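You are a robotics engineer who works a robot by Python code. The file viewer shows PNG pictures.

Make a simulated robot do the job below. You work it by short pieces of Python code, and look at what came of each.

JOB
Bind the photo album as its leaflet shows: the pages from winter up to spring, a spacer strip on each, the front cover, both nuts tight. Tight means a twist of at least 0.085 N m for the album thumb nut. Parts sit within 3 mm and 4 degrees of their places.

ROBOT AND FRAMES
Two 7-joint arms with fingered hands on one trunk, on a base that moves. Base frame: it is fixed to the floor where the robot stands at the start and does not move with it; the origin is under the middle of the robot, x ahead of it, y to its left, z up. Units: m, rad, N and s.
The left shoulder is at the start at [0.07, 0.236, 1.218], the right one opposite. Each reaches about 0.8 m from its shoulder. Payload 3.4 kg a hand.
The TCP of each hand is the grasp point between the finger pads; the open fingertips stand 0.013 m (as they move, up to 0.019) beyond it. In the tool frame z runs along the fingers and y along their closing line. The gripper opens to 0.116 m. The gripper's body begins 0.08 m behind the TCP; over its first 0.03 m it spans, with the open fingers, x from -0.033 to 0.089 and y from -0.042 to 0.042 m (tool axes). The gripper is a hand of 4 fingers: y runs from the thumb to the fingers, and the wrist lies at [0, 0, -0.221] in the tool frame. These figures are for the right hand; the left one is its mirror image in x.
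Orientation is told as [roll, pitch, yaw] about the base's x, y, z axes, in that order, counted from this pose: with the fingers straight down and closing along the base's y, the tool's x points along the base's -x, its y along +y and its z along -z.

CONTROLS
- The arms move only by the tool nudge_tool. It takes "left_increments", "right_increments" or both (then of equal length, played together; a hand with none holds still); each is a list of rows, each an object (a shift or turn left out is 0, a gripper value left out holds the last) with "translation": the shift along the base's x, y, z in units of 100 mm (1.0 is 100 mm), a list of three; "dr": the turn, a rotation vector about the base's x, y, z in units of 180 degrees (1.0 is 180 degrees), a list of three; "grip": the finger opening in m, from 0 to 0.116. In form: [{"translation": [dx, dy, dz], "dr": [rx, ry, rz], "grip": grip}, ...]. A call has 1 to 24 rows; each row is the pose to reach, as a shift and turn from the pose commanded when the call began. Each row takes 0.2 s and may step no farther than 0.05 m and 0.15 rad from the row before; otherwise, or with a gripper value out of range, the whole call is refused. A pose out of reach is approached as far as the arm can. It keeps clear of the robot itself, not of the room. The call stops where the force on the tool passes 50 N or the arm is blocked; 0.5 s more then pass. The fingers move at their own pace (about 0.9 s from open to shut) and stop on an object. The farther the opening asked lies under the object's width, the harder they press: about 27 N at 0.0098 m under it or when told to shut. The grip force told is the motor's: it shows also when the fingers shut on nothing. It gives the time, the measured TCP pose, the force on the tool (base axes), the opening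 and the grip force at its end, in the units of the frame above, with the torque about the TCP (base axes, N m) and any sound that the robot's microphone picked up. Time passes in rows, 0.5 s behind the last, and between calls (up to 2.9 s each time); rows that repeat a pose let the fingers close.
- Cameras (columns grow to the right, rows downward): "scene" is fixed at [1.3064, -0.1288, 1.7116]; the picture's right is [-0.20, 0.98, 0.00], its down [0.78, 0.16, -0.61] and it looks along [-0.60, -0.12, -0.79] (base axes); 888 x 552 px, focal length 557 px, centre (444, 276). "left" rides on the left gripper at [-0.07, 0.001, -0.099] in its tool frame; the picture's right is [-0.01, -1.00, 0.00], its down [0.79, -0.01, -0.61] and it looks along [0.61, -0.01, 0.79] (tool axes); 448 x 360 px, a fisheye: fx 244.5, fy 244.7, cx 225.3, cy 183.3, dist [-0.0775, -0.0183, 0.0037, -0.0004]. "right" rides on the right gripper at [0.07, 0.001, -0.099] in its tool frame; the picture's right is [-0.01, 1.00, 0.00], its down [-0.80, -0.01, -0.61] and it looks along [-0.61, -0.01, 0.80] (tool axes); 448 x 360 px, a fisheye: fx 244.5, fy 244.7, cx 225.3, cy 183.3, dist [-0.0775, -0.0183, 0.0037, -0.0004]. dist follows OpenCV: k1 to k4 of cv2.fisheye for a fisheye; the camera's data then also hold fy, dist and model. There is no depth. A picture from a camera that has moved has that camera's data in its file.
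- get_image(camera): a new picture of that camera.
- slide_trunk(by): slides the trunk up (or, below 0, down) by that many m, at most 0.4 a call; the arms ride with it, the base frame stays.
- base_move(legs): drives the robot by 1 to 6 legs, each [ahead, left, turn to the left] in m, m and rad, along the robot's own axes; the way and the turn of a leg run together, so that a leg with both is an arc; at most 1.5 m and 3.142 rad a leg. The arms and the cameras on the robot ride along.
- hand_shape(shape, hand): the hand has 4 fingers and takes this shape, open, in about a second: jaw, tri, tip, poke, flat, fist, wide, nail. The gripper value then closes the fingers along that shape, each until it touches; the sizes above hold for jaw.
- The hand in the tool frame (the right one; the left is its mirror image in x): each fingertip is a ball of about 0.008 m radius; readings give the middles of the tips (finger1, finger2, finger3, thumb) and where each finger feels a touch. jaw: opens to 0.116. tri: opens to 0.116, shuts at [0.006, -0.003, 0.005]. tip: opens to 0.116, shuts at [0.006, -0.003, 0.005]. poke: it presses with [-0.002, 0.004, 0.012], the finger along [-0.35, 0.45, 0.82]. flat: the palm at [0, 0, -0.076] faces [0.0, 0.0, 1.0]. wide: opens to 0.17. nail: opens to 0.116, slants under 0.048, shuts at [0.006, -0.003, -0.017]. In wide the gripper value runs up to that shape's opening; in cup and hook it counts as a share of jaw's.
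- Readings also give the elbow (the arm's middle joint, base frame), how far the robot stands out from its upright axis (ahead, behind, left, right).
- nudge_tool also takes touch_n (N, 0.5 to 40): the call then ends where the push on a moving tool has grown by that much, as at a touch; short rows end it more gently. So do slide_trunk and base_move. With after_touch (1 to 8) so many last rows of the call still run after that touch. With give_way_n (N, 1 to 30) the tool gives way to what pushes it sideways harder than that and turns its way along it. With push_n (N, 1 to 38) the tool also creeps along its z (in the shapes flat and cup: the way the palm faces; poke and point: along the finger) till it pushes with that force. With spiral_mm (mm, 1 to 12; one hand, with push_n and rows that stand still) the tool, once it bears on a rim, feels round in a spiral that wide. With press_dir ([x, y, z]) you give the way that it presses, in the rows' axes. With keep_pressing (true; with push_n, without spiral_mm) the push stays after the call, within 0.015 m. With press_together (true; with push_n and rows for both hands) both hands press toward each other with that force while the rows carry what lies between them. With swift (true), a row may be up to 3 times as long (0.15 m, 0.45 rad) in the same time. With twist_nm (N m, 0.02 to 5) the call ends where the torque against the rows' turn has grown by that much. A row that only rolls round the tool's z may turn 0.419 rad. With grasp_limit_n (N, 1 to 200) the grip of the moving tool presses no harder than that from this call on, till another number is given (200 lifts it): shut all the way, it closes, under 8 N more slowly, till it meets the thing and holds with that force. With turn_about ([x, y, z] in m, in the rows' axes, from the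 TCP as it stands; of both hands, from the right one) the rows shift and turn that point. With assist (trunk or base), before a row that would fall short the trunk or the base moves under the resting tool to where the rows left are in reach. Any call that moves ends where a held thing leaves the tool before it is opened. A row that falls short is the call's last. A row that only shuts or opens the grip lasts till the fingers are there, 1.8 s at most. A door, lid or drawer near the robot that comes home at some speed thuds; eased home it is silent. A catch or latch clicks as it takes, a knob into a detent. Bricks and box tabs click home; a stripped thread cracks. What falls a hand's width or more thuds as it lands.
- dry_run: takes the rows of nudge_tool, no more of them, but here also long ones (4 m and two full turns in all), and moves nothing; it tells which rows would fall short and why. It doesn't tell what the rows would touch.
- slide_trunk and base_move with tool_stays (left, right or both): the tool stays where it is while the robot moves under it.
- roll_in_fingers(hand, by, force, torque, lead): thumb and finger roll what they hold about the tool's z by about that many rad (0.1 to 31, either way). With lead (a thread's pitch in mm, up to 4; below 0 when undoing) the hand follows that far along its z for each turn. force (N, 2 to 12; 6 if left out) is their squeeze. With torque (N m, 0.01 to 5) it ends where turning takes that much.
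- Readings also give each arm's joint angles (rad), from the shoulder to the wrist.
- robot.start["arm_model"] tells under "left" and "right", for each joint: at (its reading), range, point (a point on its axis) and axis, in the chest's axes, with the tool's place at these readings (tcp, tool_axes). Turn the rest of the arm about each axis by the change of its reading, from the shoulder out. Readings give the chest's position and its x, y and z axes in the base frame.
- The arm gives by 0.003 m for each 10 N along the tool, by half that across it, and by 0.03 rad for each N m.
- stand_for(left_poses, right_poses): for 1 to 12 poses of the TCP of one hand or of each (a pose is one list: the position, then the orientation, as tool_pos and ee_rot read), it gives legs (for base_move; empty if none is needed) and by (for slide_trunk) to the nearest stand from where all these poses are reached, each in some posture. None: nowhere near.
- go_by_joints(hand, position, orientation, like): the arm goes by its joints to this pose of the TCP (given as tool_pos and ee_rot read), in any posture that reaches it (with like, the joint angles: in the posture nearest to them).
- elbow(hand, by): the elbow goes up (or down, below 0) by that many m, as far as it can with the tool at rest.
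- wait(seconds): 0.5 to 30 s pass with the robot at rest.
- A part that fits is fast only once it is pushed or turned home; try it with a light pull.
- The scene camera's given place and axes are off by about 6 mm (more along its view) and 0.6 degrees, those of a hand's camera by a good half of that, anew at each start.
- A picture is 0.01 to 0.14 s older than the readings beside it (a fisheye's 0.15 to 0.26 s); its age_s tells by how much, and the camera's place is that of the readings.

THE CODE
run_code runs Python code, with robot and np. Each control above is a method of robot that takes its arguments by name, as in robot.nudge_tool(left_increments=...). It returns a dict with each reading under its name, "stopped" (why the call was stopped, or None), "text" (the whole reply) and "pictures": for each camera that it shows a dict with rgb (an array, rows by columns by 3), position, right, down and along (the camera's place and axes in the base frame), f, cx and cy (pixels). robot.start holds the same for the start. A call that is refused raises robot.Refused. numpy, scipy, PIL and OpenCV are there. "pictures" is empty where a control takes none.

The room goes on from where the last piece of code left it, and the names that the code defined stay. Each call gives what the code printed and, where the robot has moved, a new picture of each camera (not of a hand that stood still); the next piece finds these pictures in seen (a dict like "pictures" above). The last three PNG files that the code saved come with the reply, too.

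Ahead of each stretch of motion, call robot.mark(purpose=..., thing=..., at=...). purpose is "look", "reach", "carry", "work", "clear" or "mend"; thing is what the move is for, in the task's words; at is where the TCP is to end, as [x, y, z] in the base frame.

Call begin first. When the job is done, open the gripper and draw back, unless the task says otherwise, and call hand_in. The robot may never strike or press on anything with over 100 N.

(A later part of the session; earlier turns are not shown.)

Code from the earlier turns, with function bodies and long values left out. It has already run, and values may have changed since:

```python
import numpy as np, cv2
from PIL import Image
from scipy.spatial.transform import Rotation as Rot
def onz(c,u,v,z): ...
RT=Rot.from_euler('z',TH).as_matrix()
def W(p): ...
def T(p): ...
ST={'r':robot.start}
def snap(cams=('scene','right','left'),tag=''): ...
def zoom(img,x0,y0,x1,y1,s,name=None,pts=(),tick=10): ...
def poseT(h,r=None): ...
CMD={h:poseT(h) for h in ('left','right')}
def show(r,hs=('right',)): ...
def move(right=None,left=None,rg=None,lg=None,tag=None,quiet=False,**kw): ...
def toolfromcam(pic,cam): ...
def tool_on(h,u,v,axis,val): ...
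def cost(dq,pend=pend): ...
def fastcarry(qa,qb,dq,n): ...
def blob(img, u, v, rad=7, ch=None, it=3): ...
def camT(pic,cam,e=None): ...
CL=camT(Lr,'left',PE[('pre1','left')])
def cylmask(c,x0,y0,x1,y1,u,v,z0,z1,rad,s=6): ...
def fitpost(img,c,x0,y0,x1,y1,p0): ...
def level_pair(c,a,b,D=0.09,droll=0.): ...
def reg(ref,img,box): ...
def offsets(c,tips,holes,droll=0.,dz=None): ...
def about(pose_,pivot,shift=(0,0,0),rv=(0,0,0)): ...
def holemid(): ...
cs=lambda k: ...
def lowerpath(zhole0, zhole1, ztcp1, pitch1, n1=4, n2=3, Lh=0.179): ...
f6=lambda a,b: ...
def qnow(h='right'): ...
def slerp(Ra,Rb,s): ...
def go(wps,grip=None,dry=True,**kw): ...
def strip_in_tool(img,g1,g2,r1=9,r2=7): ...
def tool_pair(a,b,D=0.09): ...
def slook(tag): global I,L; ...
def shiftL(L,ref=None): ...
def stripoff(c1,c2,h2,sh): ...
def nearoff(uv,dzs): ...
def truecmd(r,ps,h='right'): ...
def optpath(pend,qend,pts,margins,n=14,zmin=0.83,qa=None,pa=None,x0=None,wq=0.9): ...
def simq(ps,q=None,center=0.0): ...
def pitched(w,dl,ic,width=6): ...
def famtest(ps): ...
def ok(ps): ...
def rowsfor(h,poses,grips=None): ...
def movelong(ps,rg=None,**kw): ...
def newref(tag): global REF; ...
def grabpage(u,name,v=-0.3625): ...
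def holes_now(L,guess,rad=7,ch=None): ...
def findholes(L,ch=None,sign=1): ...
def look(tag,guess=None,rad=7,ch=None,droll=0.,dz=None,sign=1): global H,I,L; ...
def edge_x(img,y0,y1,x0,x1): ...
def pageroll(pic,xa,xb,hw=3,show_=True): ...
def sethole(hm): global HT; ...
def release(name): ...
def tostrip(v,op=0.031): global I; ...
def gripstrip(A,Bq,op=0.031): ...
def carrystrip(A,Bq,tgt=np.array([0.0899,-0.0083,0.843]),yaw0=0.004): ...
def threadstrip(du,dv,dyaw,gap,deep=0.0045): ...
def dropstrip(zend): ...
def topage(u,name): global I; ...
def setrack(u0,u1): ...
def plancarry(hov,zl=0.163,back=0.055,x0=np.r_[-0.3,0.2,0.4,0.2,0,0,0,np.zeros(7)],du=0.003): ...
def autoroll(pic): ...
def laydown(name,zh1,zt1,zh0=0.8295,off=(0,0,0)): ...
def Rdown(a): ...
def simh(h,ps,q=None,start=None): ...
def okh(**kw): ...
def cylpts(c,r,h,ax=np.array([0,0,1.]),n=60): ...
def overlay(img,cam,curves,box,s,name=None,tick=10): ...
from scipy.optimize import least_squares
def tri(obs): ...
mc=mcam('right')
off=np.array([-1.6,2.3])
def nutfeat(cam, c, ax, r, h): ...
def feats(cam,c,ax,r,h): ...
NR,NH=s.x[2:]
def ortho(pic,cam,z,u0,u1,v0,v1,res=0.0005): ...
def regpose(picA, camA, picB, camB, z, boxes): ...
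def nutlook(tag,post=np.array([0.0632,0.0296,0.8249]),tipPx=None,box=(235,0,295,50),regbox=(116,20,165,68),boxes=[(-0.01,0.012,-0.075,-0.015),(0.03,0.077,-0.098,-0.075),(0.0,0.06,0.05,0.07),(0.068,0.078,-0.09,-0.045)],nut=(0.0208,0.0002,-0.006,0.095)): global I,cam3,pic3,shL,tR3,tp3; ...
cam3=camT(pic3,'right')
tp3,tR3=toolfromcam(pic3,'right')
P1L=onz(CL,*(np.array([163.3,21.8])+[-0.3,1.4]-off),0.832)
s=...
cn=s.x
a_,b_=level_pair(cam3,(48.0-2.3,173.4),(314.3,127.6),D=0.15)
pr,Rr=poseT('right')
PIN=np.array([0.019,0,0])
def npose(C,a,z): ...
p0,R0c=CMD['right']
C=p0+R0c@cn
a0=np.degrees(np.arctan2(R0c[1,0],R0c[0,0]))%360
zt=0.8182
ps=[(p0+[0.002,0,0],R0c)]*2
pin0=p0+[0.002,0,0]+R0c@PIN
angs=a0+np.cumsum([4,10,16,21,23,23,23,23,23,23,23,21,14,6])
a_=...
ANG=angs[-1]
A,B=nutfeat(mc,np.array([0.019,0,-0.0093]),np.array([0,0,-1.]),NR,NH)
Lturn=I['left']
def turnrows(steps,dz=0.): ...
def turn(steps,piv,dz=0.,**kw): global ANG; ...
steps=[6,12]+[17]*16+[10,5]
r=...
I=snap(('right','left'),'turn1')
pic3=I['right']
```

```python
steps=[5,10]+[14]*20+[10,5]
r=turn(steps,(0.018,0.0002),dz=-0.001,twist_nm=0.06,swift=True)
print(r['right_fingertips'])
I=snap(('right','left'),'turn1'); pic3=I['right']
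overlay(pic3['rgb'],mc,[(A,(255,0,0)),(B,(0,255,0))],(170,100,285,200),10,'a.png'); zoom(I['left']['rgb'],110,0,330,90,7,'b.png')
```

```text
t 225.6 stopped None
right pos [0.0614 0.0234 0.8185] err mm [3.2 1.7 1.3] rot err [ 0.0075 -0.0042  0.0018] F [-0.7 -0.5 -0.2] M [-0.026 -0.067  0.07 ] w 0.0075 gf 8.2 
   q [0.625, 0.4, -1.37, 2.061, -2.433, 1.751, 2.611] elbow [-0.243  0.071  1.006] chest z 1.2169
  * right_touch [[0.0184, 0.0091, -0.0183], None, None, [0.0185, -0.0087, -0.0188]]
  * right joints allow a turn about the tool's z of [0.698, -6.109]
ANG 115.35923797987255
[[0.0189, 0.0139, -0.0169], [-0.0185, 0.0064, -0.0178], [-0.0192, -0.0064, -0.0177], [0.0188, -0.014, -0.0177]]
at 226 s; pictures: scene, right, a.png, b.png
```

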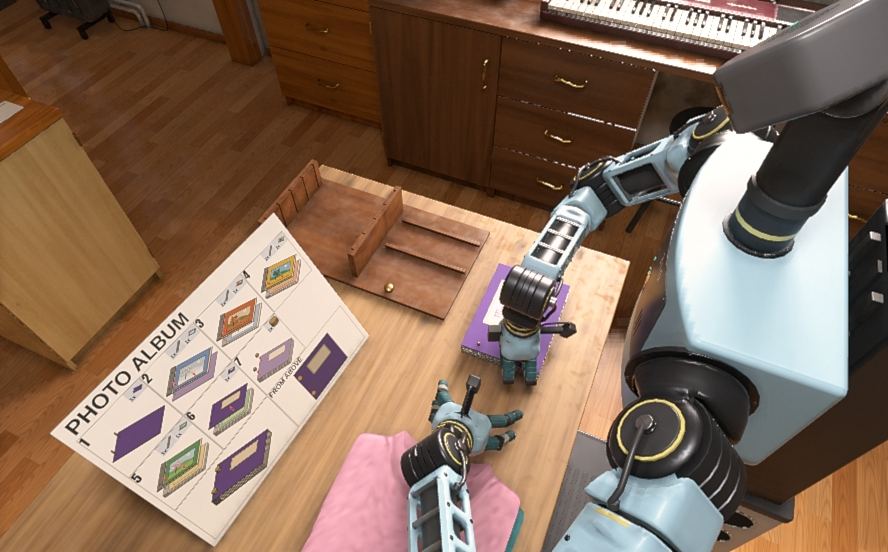

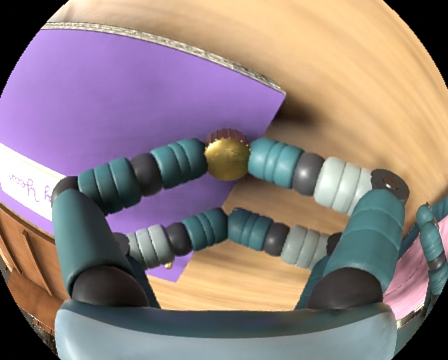

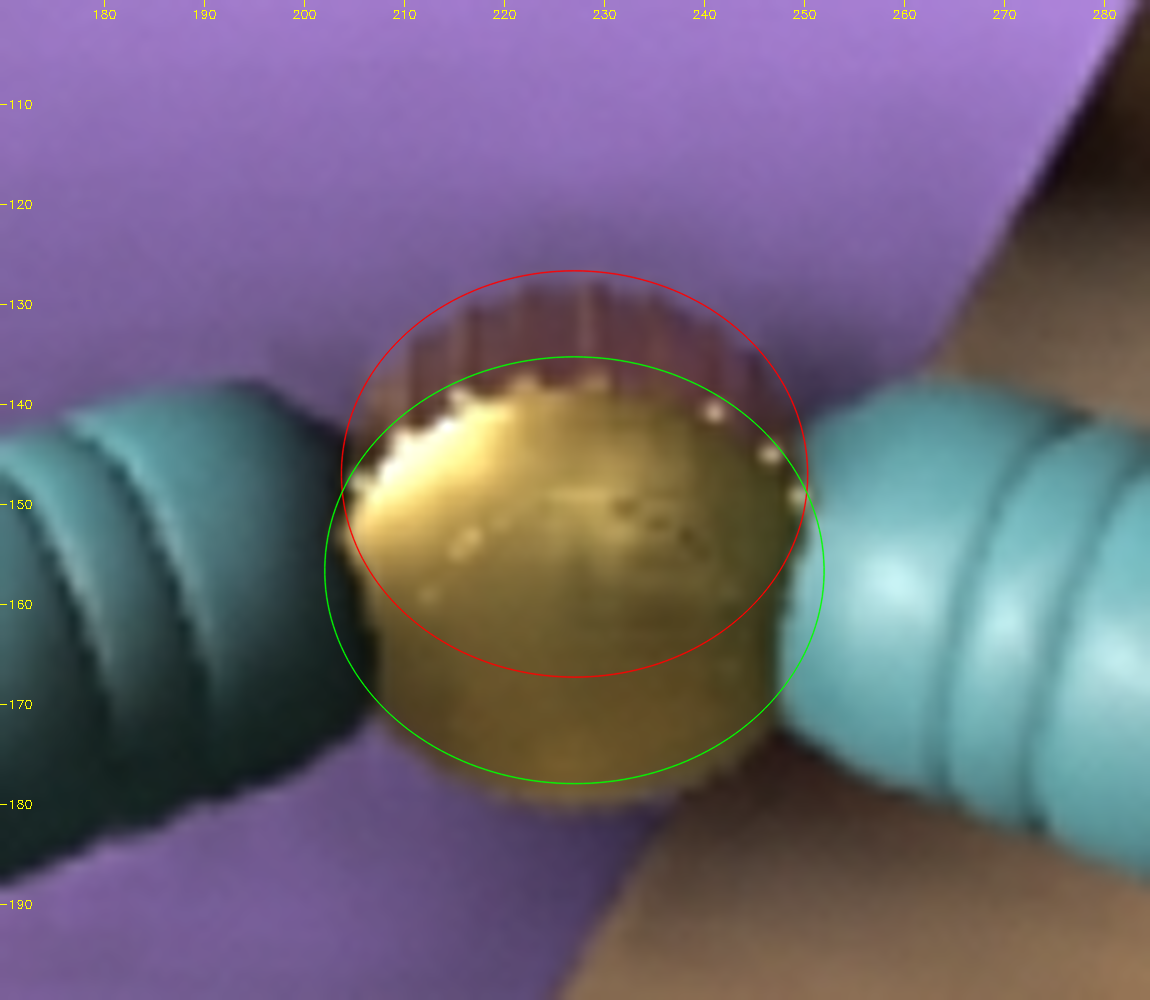

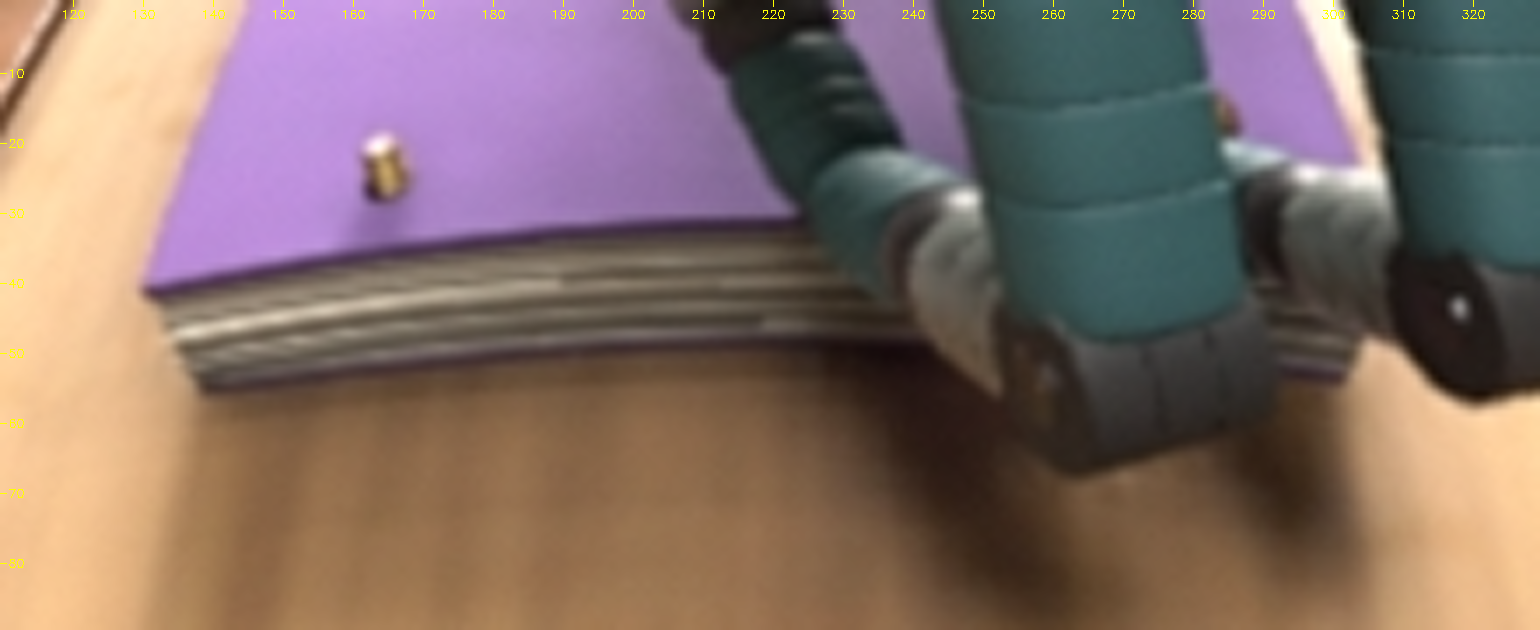

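```python
def twist(n=3,piv=(0.018,0.0002)):
    F=[];M=[]
    for _ in range(n):
        r=robot.wait(seconds=0.5); ST['r']=r; F.append(np.array(r['right_mean force'])@RT); M.append(np.array(r['right_wrist_torque'])@RT)
    F=np.mean(F,0); v=CMD['right'][1]@np.array([piv[0],piv[1],-0.018]); Mn=np.array(M)-np.cross(v,F)
    print('F',F.round(2),'Mz tcp',np.array(M)[:,2].round(3),'M at nut',Mn.mean(0).round(3),'gf',r['right_gripper_force'],'touch',r.get('right_touch')); return Mn.mean(0)[2]
twist(3)
print(r['text'][-300:])
```

```text
F [-0.54 -0.42 -0.07] Mz tcp [0.04 0.04 0.04] M at nut [-0.037 -0.034  0.028] gf 8.3 touch [[0.0185, 0.0093, -0.0181], None, None, [0.0187, -0.0087, -0.0192]]
out the tool's z of: [0.698, -6.109]
trunk travel left (down, up): [-0.724, 0.216]
robot x, y, heading: [0.8719, 0.1572, -1.797]
stands out: [0.376, 0.263, 0.556, 0.376]
chest position: [0.8736, 0.1555, 1.2169]
chest axes: [[-0.22, -0.9755, -0.0021], [0.9755, -0.22, -0.0008], [0.0003, -0.0022, 1.0]]
at 227 s; pictures: scene
```

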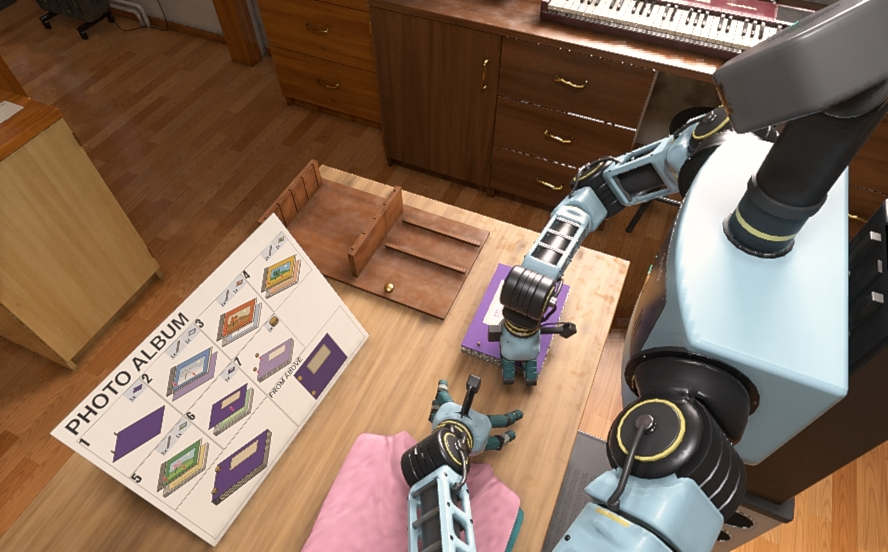

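```python
def windback(tot,piv,dz=0.,op=0.03):
    global ANG
    p,R=CMD['right']; c=p+R@np.array([piv[0],piv[1],0])
    n=int(np.ceil((tot-44)/24.)); st=np.r_[8,16,[(tot-44)/n]*n,14,6]; ps=[(p,R)]
    for t in np.cumsum(st):
        Rn=Rdown(ANG+t); f=t/tot; pv=np.array([piv[0],piv[1],0])*(1-f)+PIN*f
        ps.append((c-Rn@pv+[0,0,dz*f],Rn))
    r=move(right=ps,rg=[op]*len(ps),swift=True); ANG+=tot; return r
def nutpics(tag,lbox=(255,0,315,60)):
    global I,pic3
    I=snap(('right','left'),tag); pic3=I['right']
    A,B=nutfeat(mc,np.array([0.019,0,-0.0093]),np.array([0,0,-1.]),NR,NH)
    overlay(pic3['rgb'],mc,[(A,(255,0,0)),(B,(0,255,0))],(170,100,285,200),10,'a.png')
    Image.fromarray(np.hstack([zoom(Lturn['rgb'],*lbox,13,tick=5),zoom(I['left']['rgb'],*lbox,13,tick=5)])).save('b.png')
r=windback(310,(0.018,0.0002))
nutpics('wound2')
print(reg(Lturn['rgb'],I['left']['rgb'],(126,15,170,60)),reg(Lturn['rgb'],I['left']['rgb'],(292,25,314,58)))
```

```text
t 232.4 stopped None
right pos [0.0454 0.0219 0.819 ] err mm [2.7 1.2 1.8] rot err [ 0.0032 -0.0026 -0.0045] F [-0.2  0.6 -0.5] M [ 0.003  0.031 -0.02 ] w 0.0301 gf 0.0 
   q [1.58, 0.255, -2.192, 2.105, -1.911, 1.04, -2.339] elbow [-0.207 -0.047  1.203] chest z 1.2173
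  * right joints allow a turn about the tool's z of [6.109, -0.698]
[ 0.3632 -0.762 ] [ 0.1578 -1.0302]
at 232 s; pictures: scene, right, a.png, b.png
```

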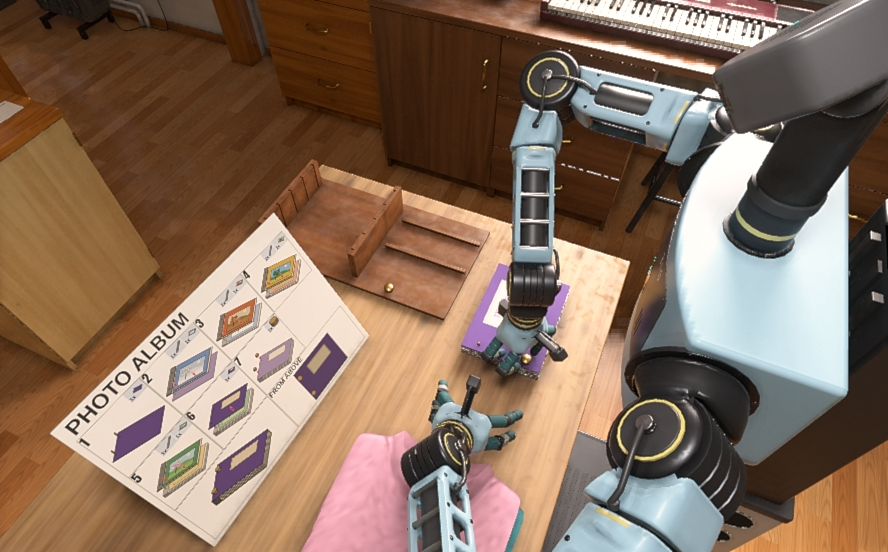

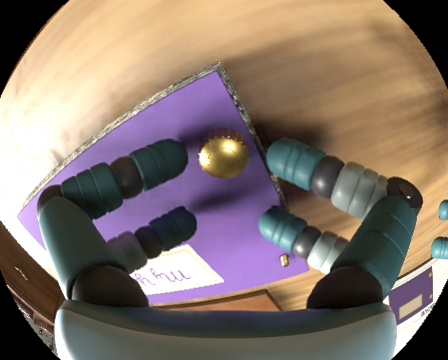

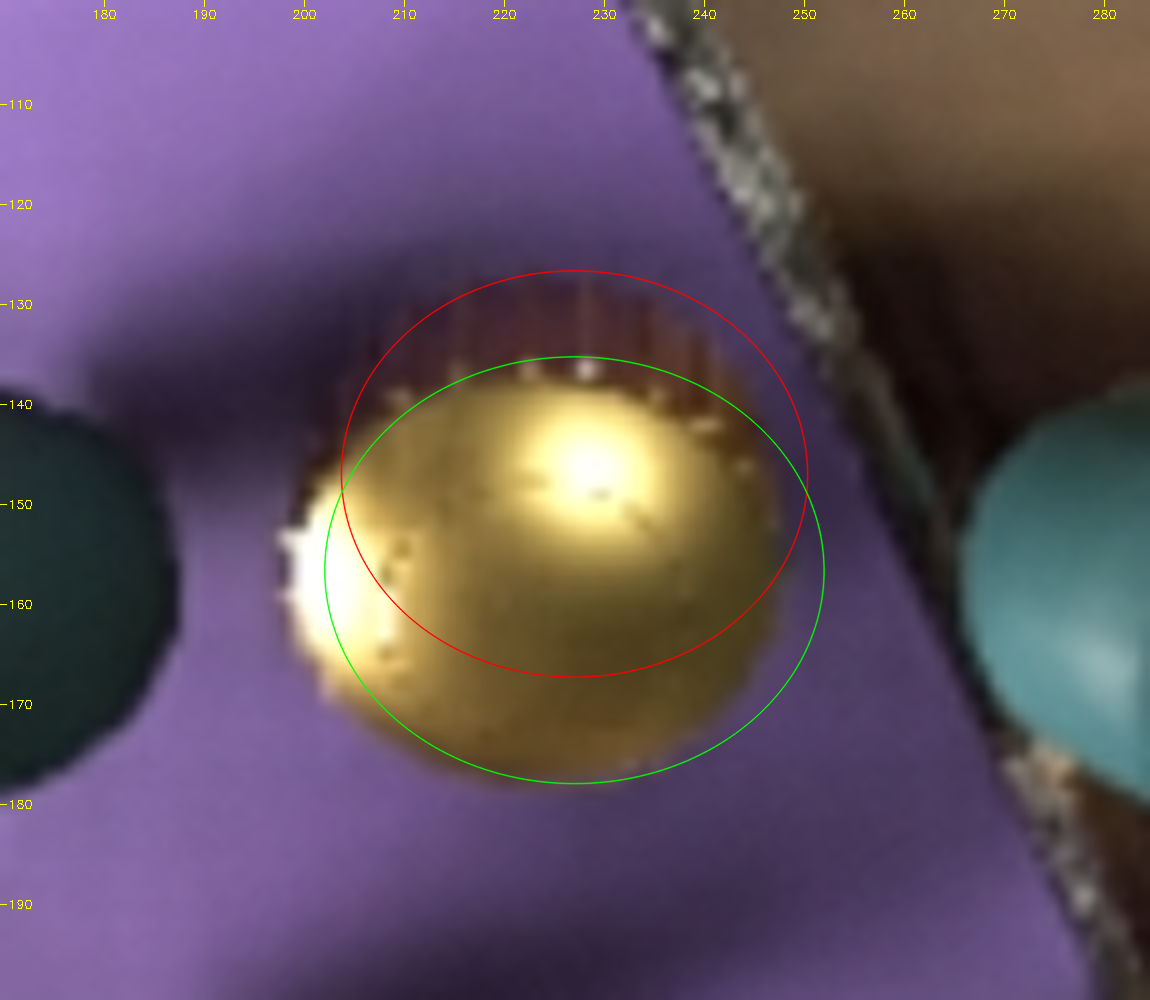

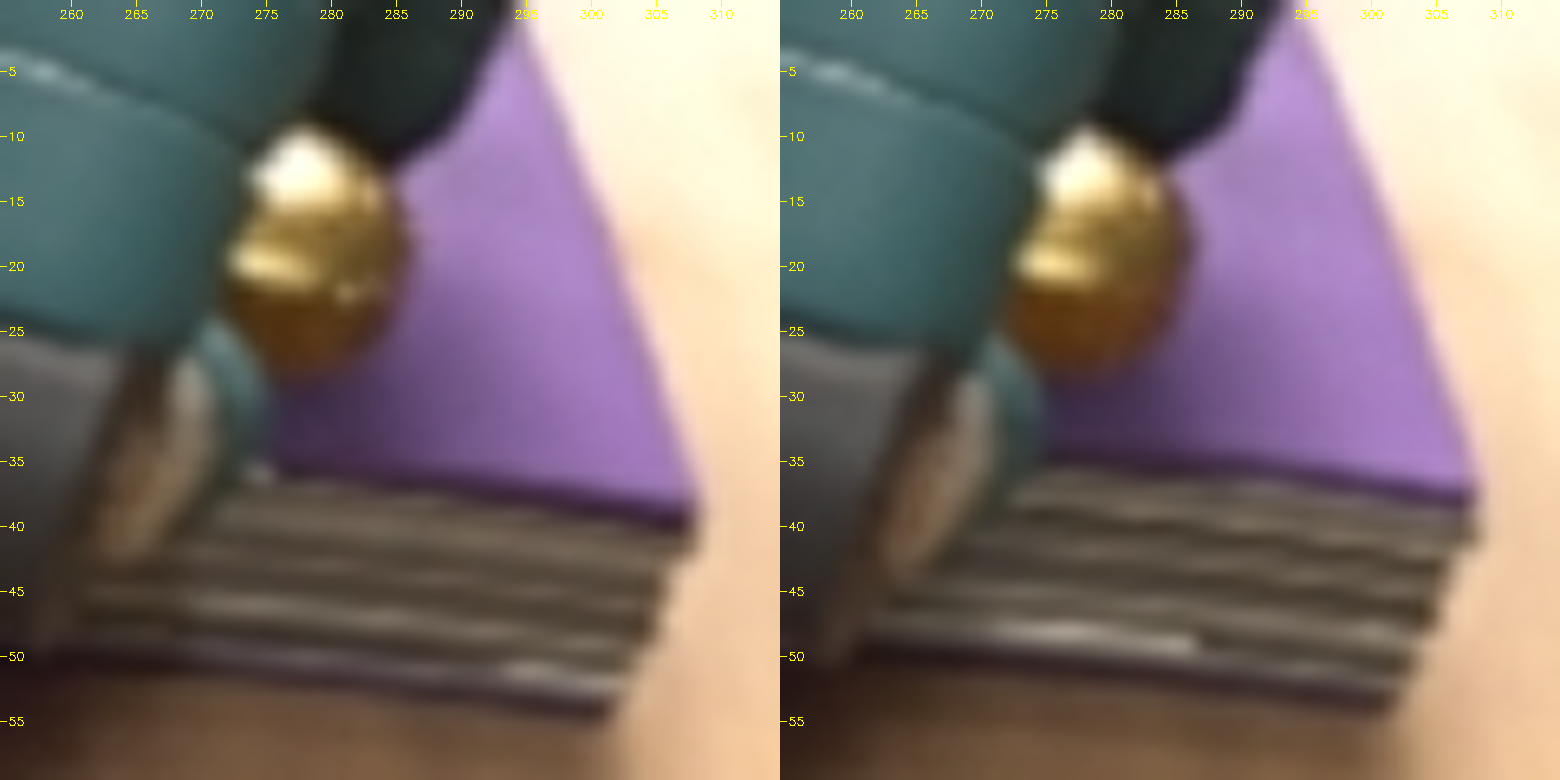

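```python
def pinch(dxy,limit=None,dz=0.):
    p,R=CMD['right']; q=p+R@np.array([dxy[0],dxy[1],0])+[0,0,dz]
    kw={} if limit is None else dict(grasp_limit_n=limit)
    return move(right=[(q,R),(q,R)],rg=[0.022,0.0],**kw)
r=pinch((0,-0.0017))
r=turn(steps,(0.0188,0.0),dz=-0.0008,twist_nm=0.06,swift=True)
print(r['right_fingertips'])
nutpics('turn2')
```

```text
t 234.0 stopped None
right pos [0.0438 0.0227 0.8182] err mm [2.6 1.2 1. ] rot err [ 0.0032 -0.0026 -0.0045] F [-0.4 -0.1  0. ] M [-0.039 -0.009 -0.01 ] w 0.0088 gf 5.2 
   q [1.58, 0.26, -2.196, 2.112, -1.918, 1.038, -2.334] elbow [-0.206 -0.042  1.203] chest z 1.2173
  * right_touch [[0.0176, 0.01, -0.0169], None, None, [0.0182, -0.0082, -0.0192]]
  * right joints allow a turn about the tool's z of [6.109, -0.698]
t 238.0 stopped stopped in row 18 (right hand): the held thing left the tool; the commanded pose is now the measured one
right pos [0.0668 0.0515 0.8187] err mm [2.3 2.3 2. ] rot err [ 0.0009  0.0092 -0.    ] F [0.4 0.3 0.1] M [-0.047 -0.021 -0.01 ] w 0.001 gf 7.7 
   q [0.953, 0.379, -1.714, 2.107, -2.253, 1.571, 1.166] elbow [-0.235  0.014  1.062] chest z 1.2172
  * right joints allow a turn about the tool's z of [2.443, -4.538]
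  * stopped in row 18 (right hand) the held thing left the tool; the commanded pose is now the measured one
ANG 214.75887511253669
[[0.0191, 0.0076, -0.0215], [-0.0187, 0.0055, -0.0167], [-0.0192, -0.0063, -0.0169], [0.0186, -0.0083, -0.0193]]
at 238 s; pictures: scene, right, a.png, b.png
```

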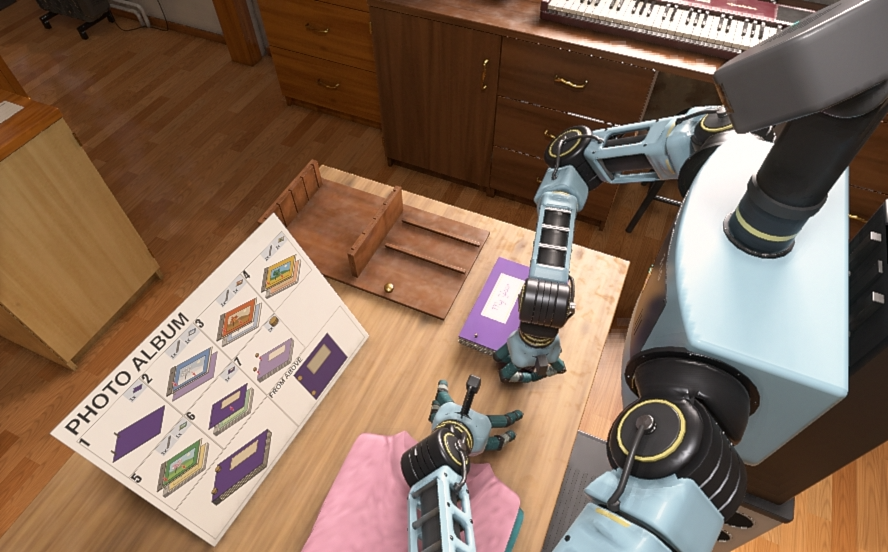

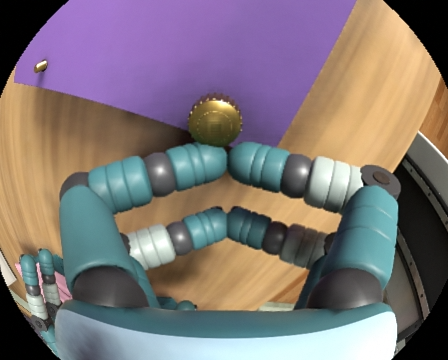

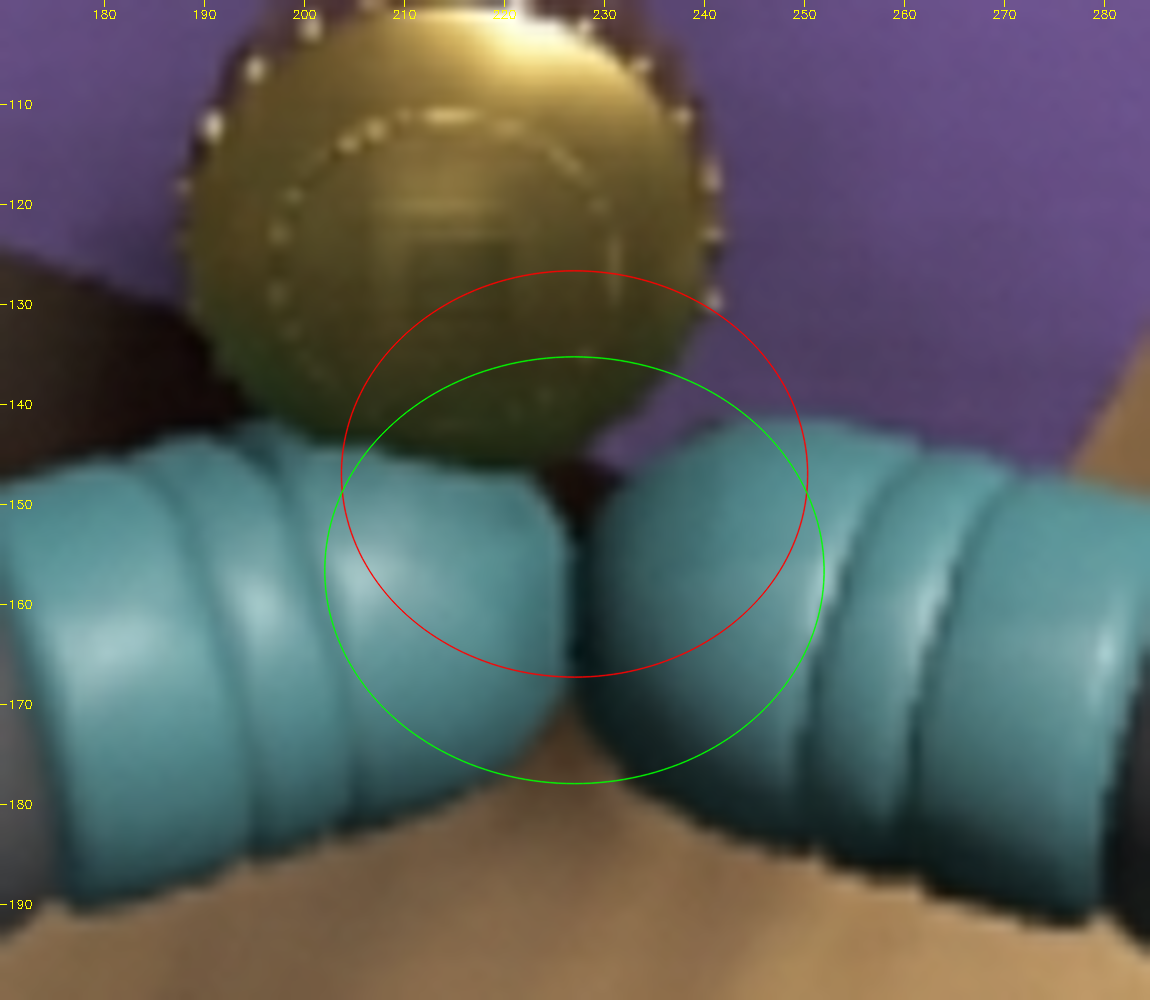

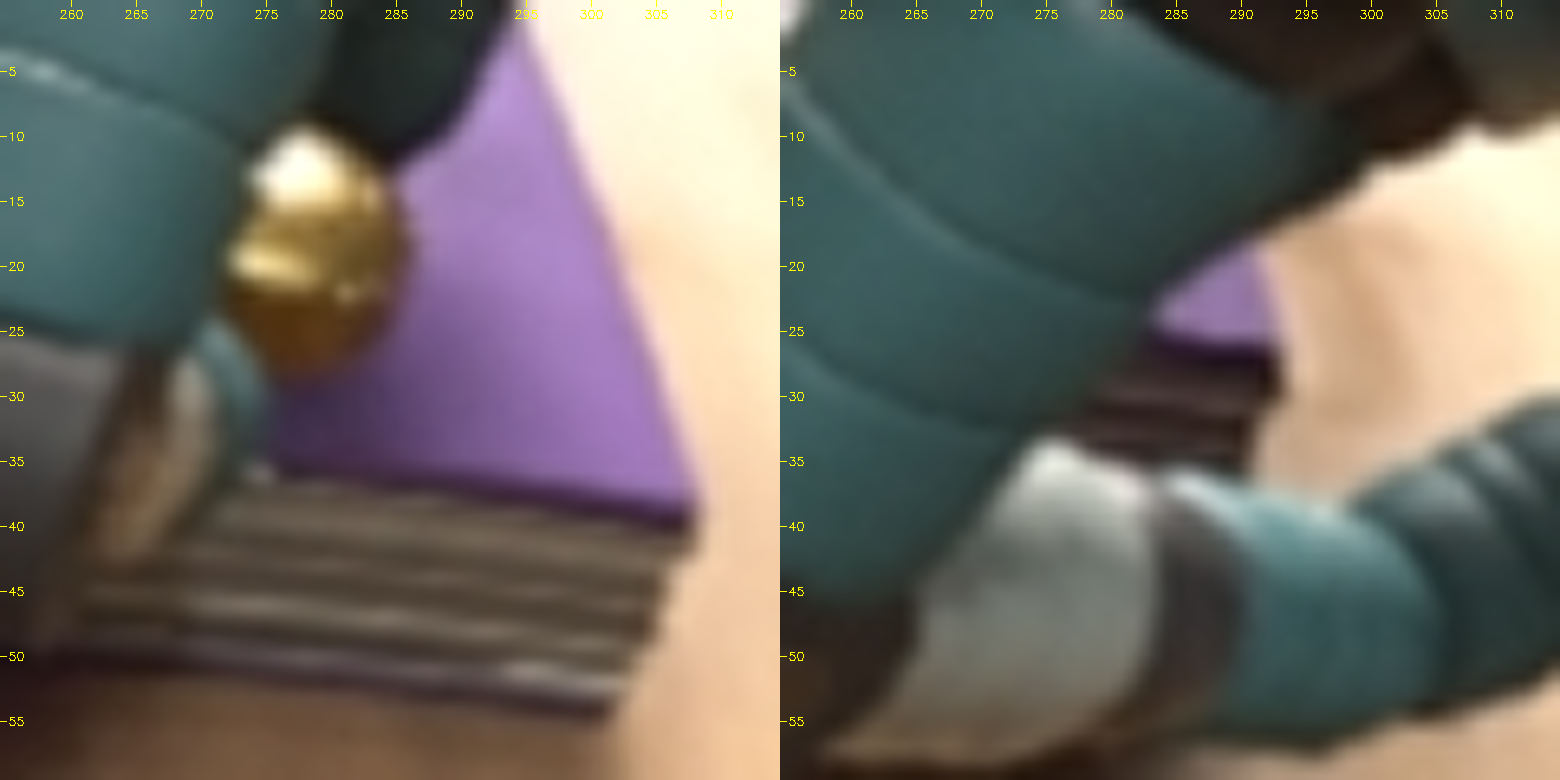

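```python
I=snap(('right','left','scene'),'slip2'); pic3=I['right']; cam3=camT(pic3,'right'); tp3,tR3=toolfromcam(pic3,'right'); print(tp3)
zoom(I['left']['rgb'],110,0,330,90,7,'a.png'); 
Image.fromarray(np.hstack([zoom(pic3['rgb'],5,45,65,105,12,tick=5),zoom(pic3['rgb'],180,85,300,157,10,tick=5)])).save('b.png')
zoom(I['scene']['rgb'],430,230,600,420,5,'c.png')
```

```text
[0.0683 0.0496 0.8168]
at 238 s; pictures: a.png, b.png, c.png
```

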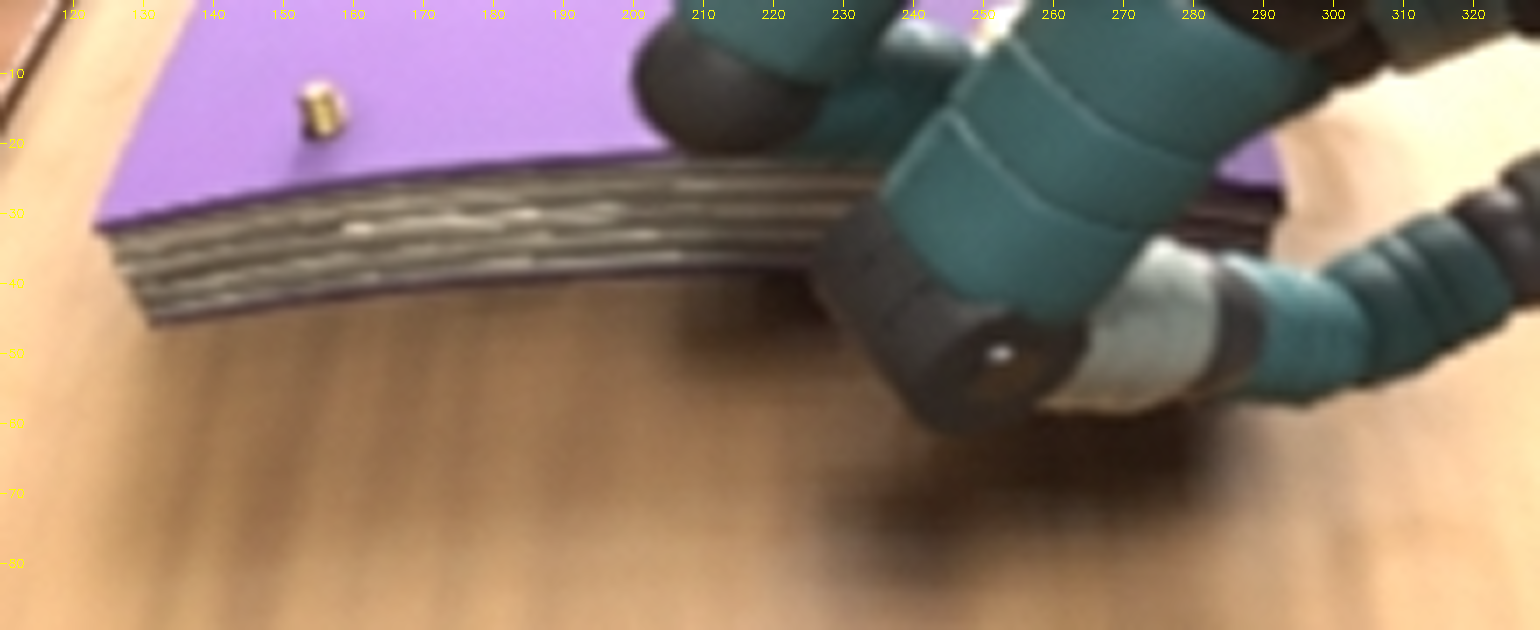

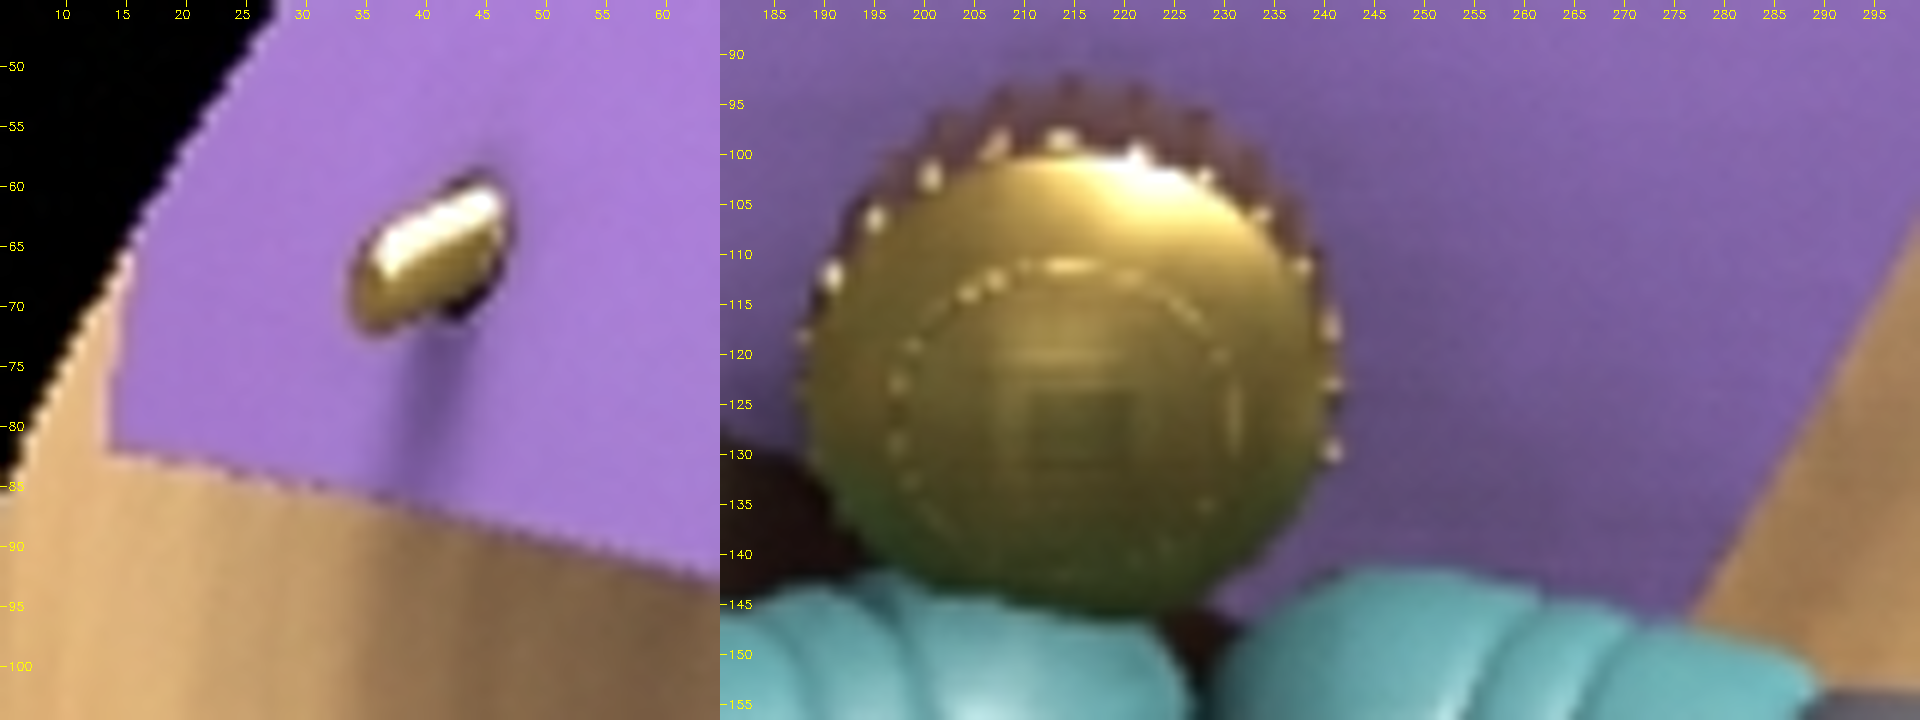

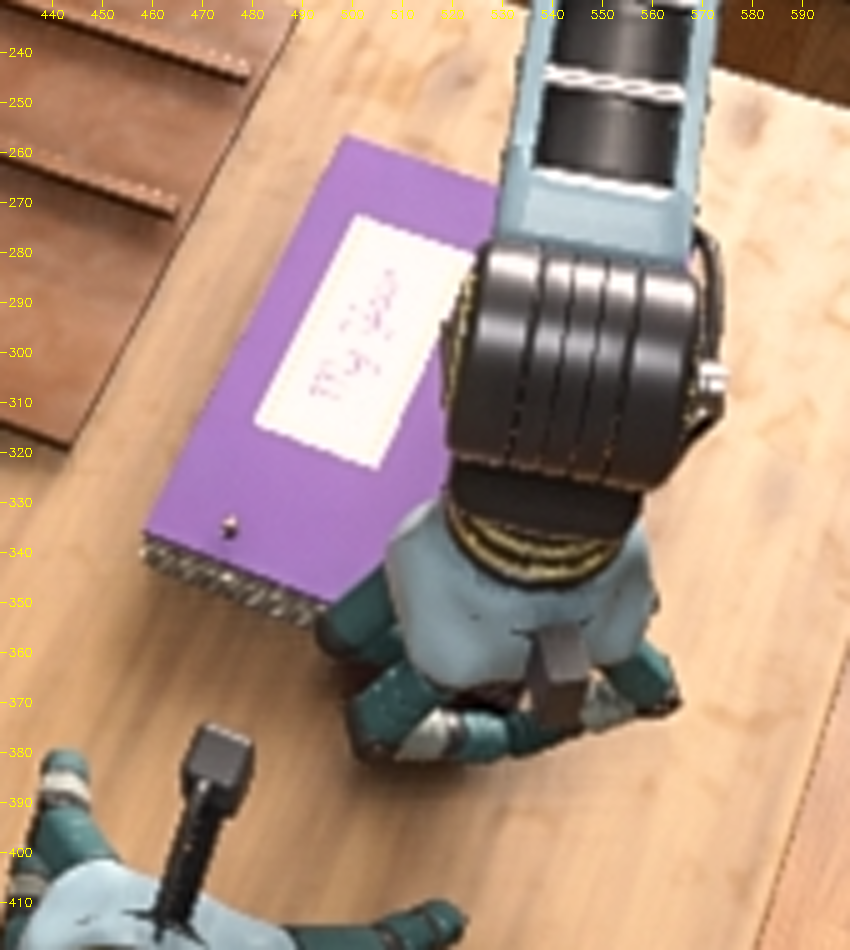

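```python
P1L=onz(CL,*(np.array([155.0,13.2])+[-0.3,1.4]-off),0.832); print('post1 left',P1L)
s=least_squares(lambda x:feats(mc,np.array(x),np.array([0,0,-1.]),NR,NH)[[0,1,3,4]]-[92.6,98.5,187.6,241.5],[0.033,-0.007,-0.008],x_scale=1e-3); print(s.x.round(4),s.fun.round(1)); cn=s.x
# cover plane from the hole of post 1 and the two edges: hole-to-side-edge distance is 0.12
for zc in (-0.002,-0.004,-0.006,-0.008,-0.010):
    h1=tool_on('right',43.5,65.2,2,zc); e=[tool_on('right',*q,2,zc) for q in ((276.5,147),(300,104))]; c1=tool_on('right',13.7,82,2,zc); sp=tool_on('right',180,129,2,zc)
    d=(e[1]-e[0])/np.linalg.norm(e[1]-e[0]); ds=(sp-c1)/np.linalg.norm(sp-c1)
    print(zc,'hole1->side',np.cross(h1-e[0],d)[2].round(4),'corner->side',np.cross(c1-e[0],d)[2].round(4),'hole1->nut',np.linalg.norm((h1-cn)[:2]).round(4),'nut->spine',np.cross(cn-c1,ds)[2].round(4),'hole1->spine',np.cross(h1-c1,ds)[2].round(4),'nut->side',np.cross(cn-e[0],d)[2].round(4))
print(tp3+tR3@cn, tp3+tR3@tool_on('right',43.5,65.2,2,-0.006))
```

```text
post1 left [ 0.0385 -0.0581  0.832 ]
[ 0.0335 -0.0045 -0.0096] [-0.1  0.1  0.  -0. ]
-0.002 hole1->side 0.1281 corner->side 0.1601 hole1->nut 0.0964 nut->spine 0.0144 hole1->spine 0.0131 nut->side 0.0317
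-0.004 hole1->side 0.1254 corner->side 0.1568 hole1->nut 0.0946 nut->spine 0.0134 hole1->spine 0.0128 nut->side 0.0309
-0.006 hole1->side 0.1228 corner->side 0.1534 hole1->nut 0.0928 nut->spine 0.0124 hole1->spine 0.0125 nut->side 0.03
-0.008 hole1->side 0.1201 corner->side 0.1501 hole1->nut 0.091 nut->spine 0.0114 hole1->spine 0.0123 nut->side 0.0292
-0.01 hole1->side 0.1175 corner->side 0.1468 hole1->nut 0.0892 nut->spine 0.0104 hole1->spine 0.012 nut->side 0.0284
[0.0435 0.0268 0.8266] [ 0.0617 -0.0642  0.8226]
at 238 s; pictures: none, as the robot has not moved
```

```python
r=robot.wait(seconds=0.5); ST['r']=r; show(r); print(r['right_fingertips'])
I=snap(('right','left'),'slip2b'); pic3=I['right']; cam3=camT(pic3,'right'); tp3,tR3=toolfromcam(pic3,'right'); print(tp3)
zoom(pic3['rgb'],170,80,290,170,10,'a.png',tick=5); zoom(I['left']['rgb'],110,0,330,90,7,'b.png')
```

```text
t 238.6 stopped None
right pos [0.0669 0.0517 0.8189] err mm [2.4 2.4 2.2] rot err [0.001  0.0056 0.007 ] F [-0.4  0.   0.2] M [0.017 0.014 0.02 ] w 0.0 gf 7.6 
   q [0.955, 0.379, -1.714, 2.108, -2.251, 1.569, 1.159] elbow [-0.235  0.014  1.062] chest z 1.2172
  * left_mean force [0.14, -0.28, -0.05]
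  * right_mean force [0.08, 0.0, 0.19]
[[0.0198, 0.0066, -0.0202], [-0.0187, 0.0055, -0.0167], [-0.0192, -0.0063, -0.0169], [0.0201, -0.0068, -0.0213]]
[0.0691 0.0509 0.8158]
at 239 s; pictures: scene, a.png, b.png
```

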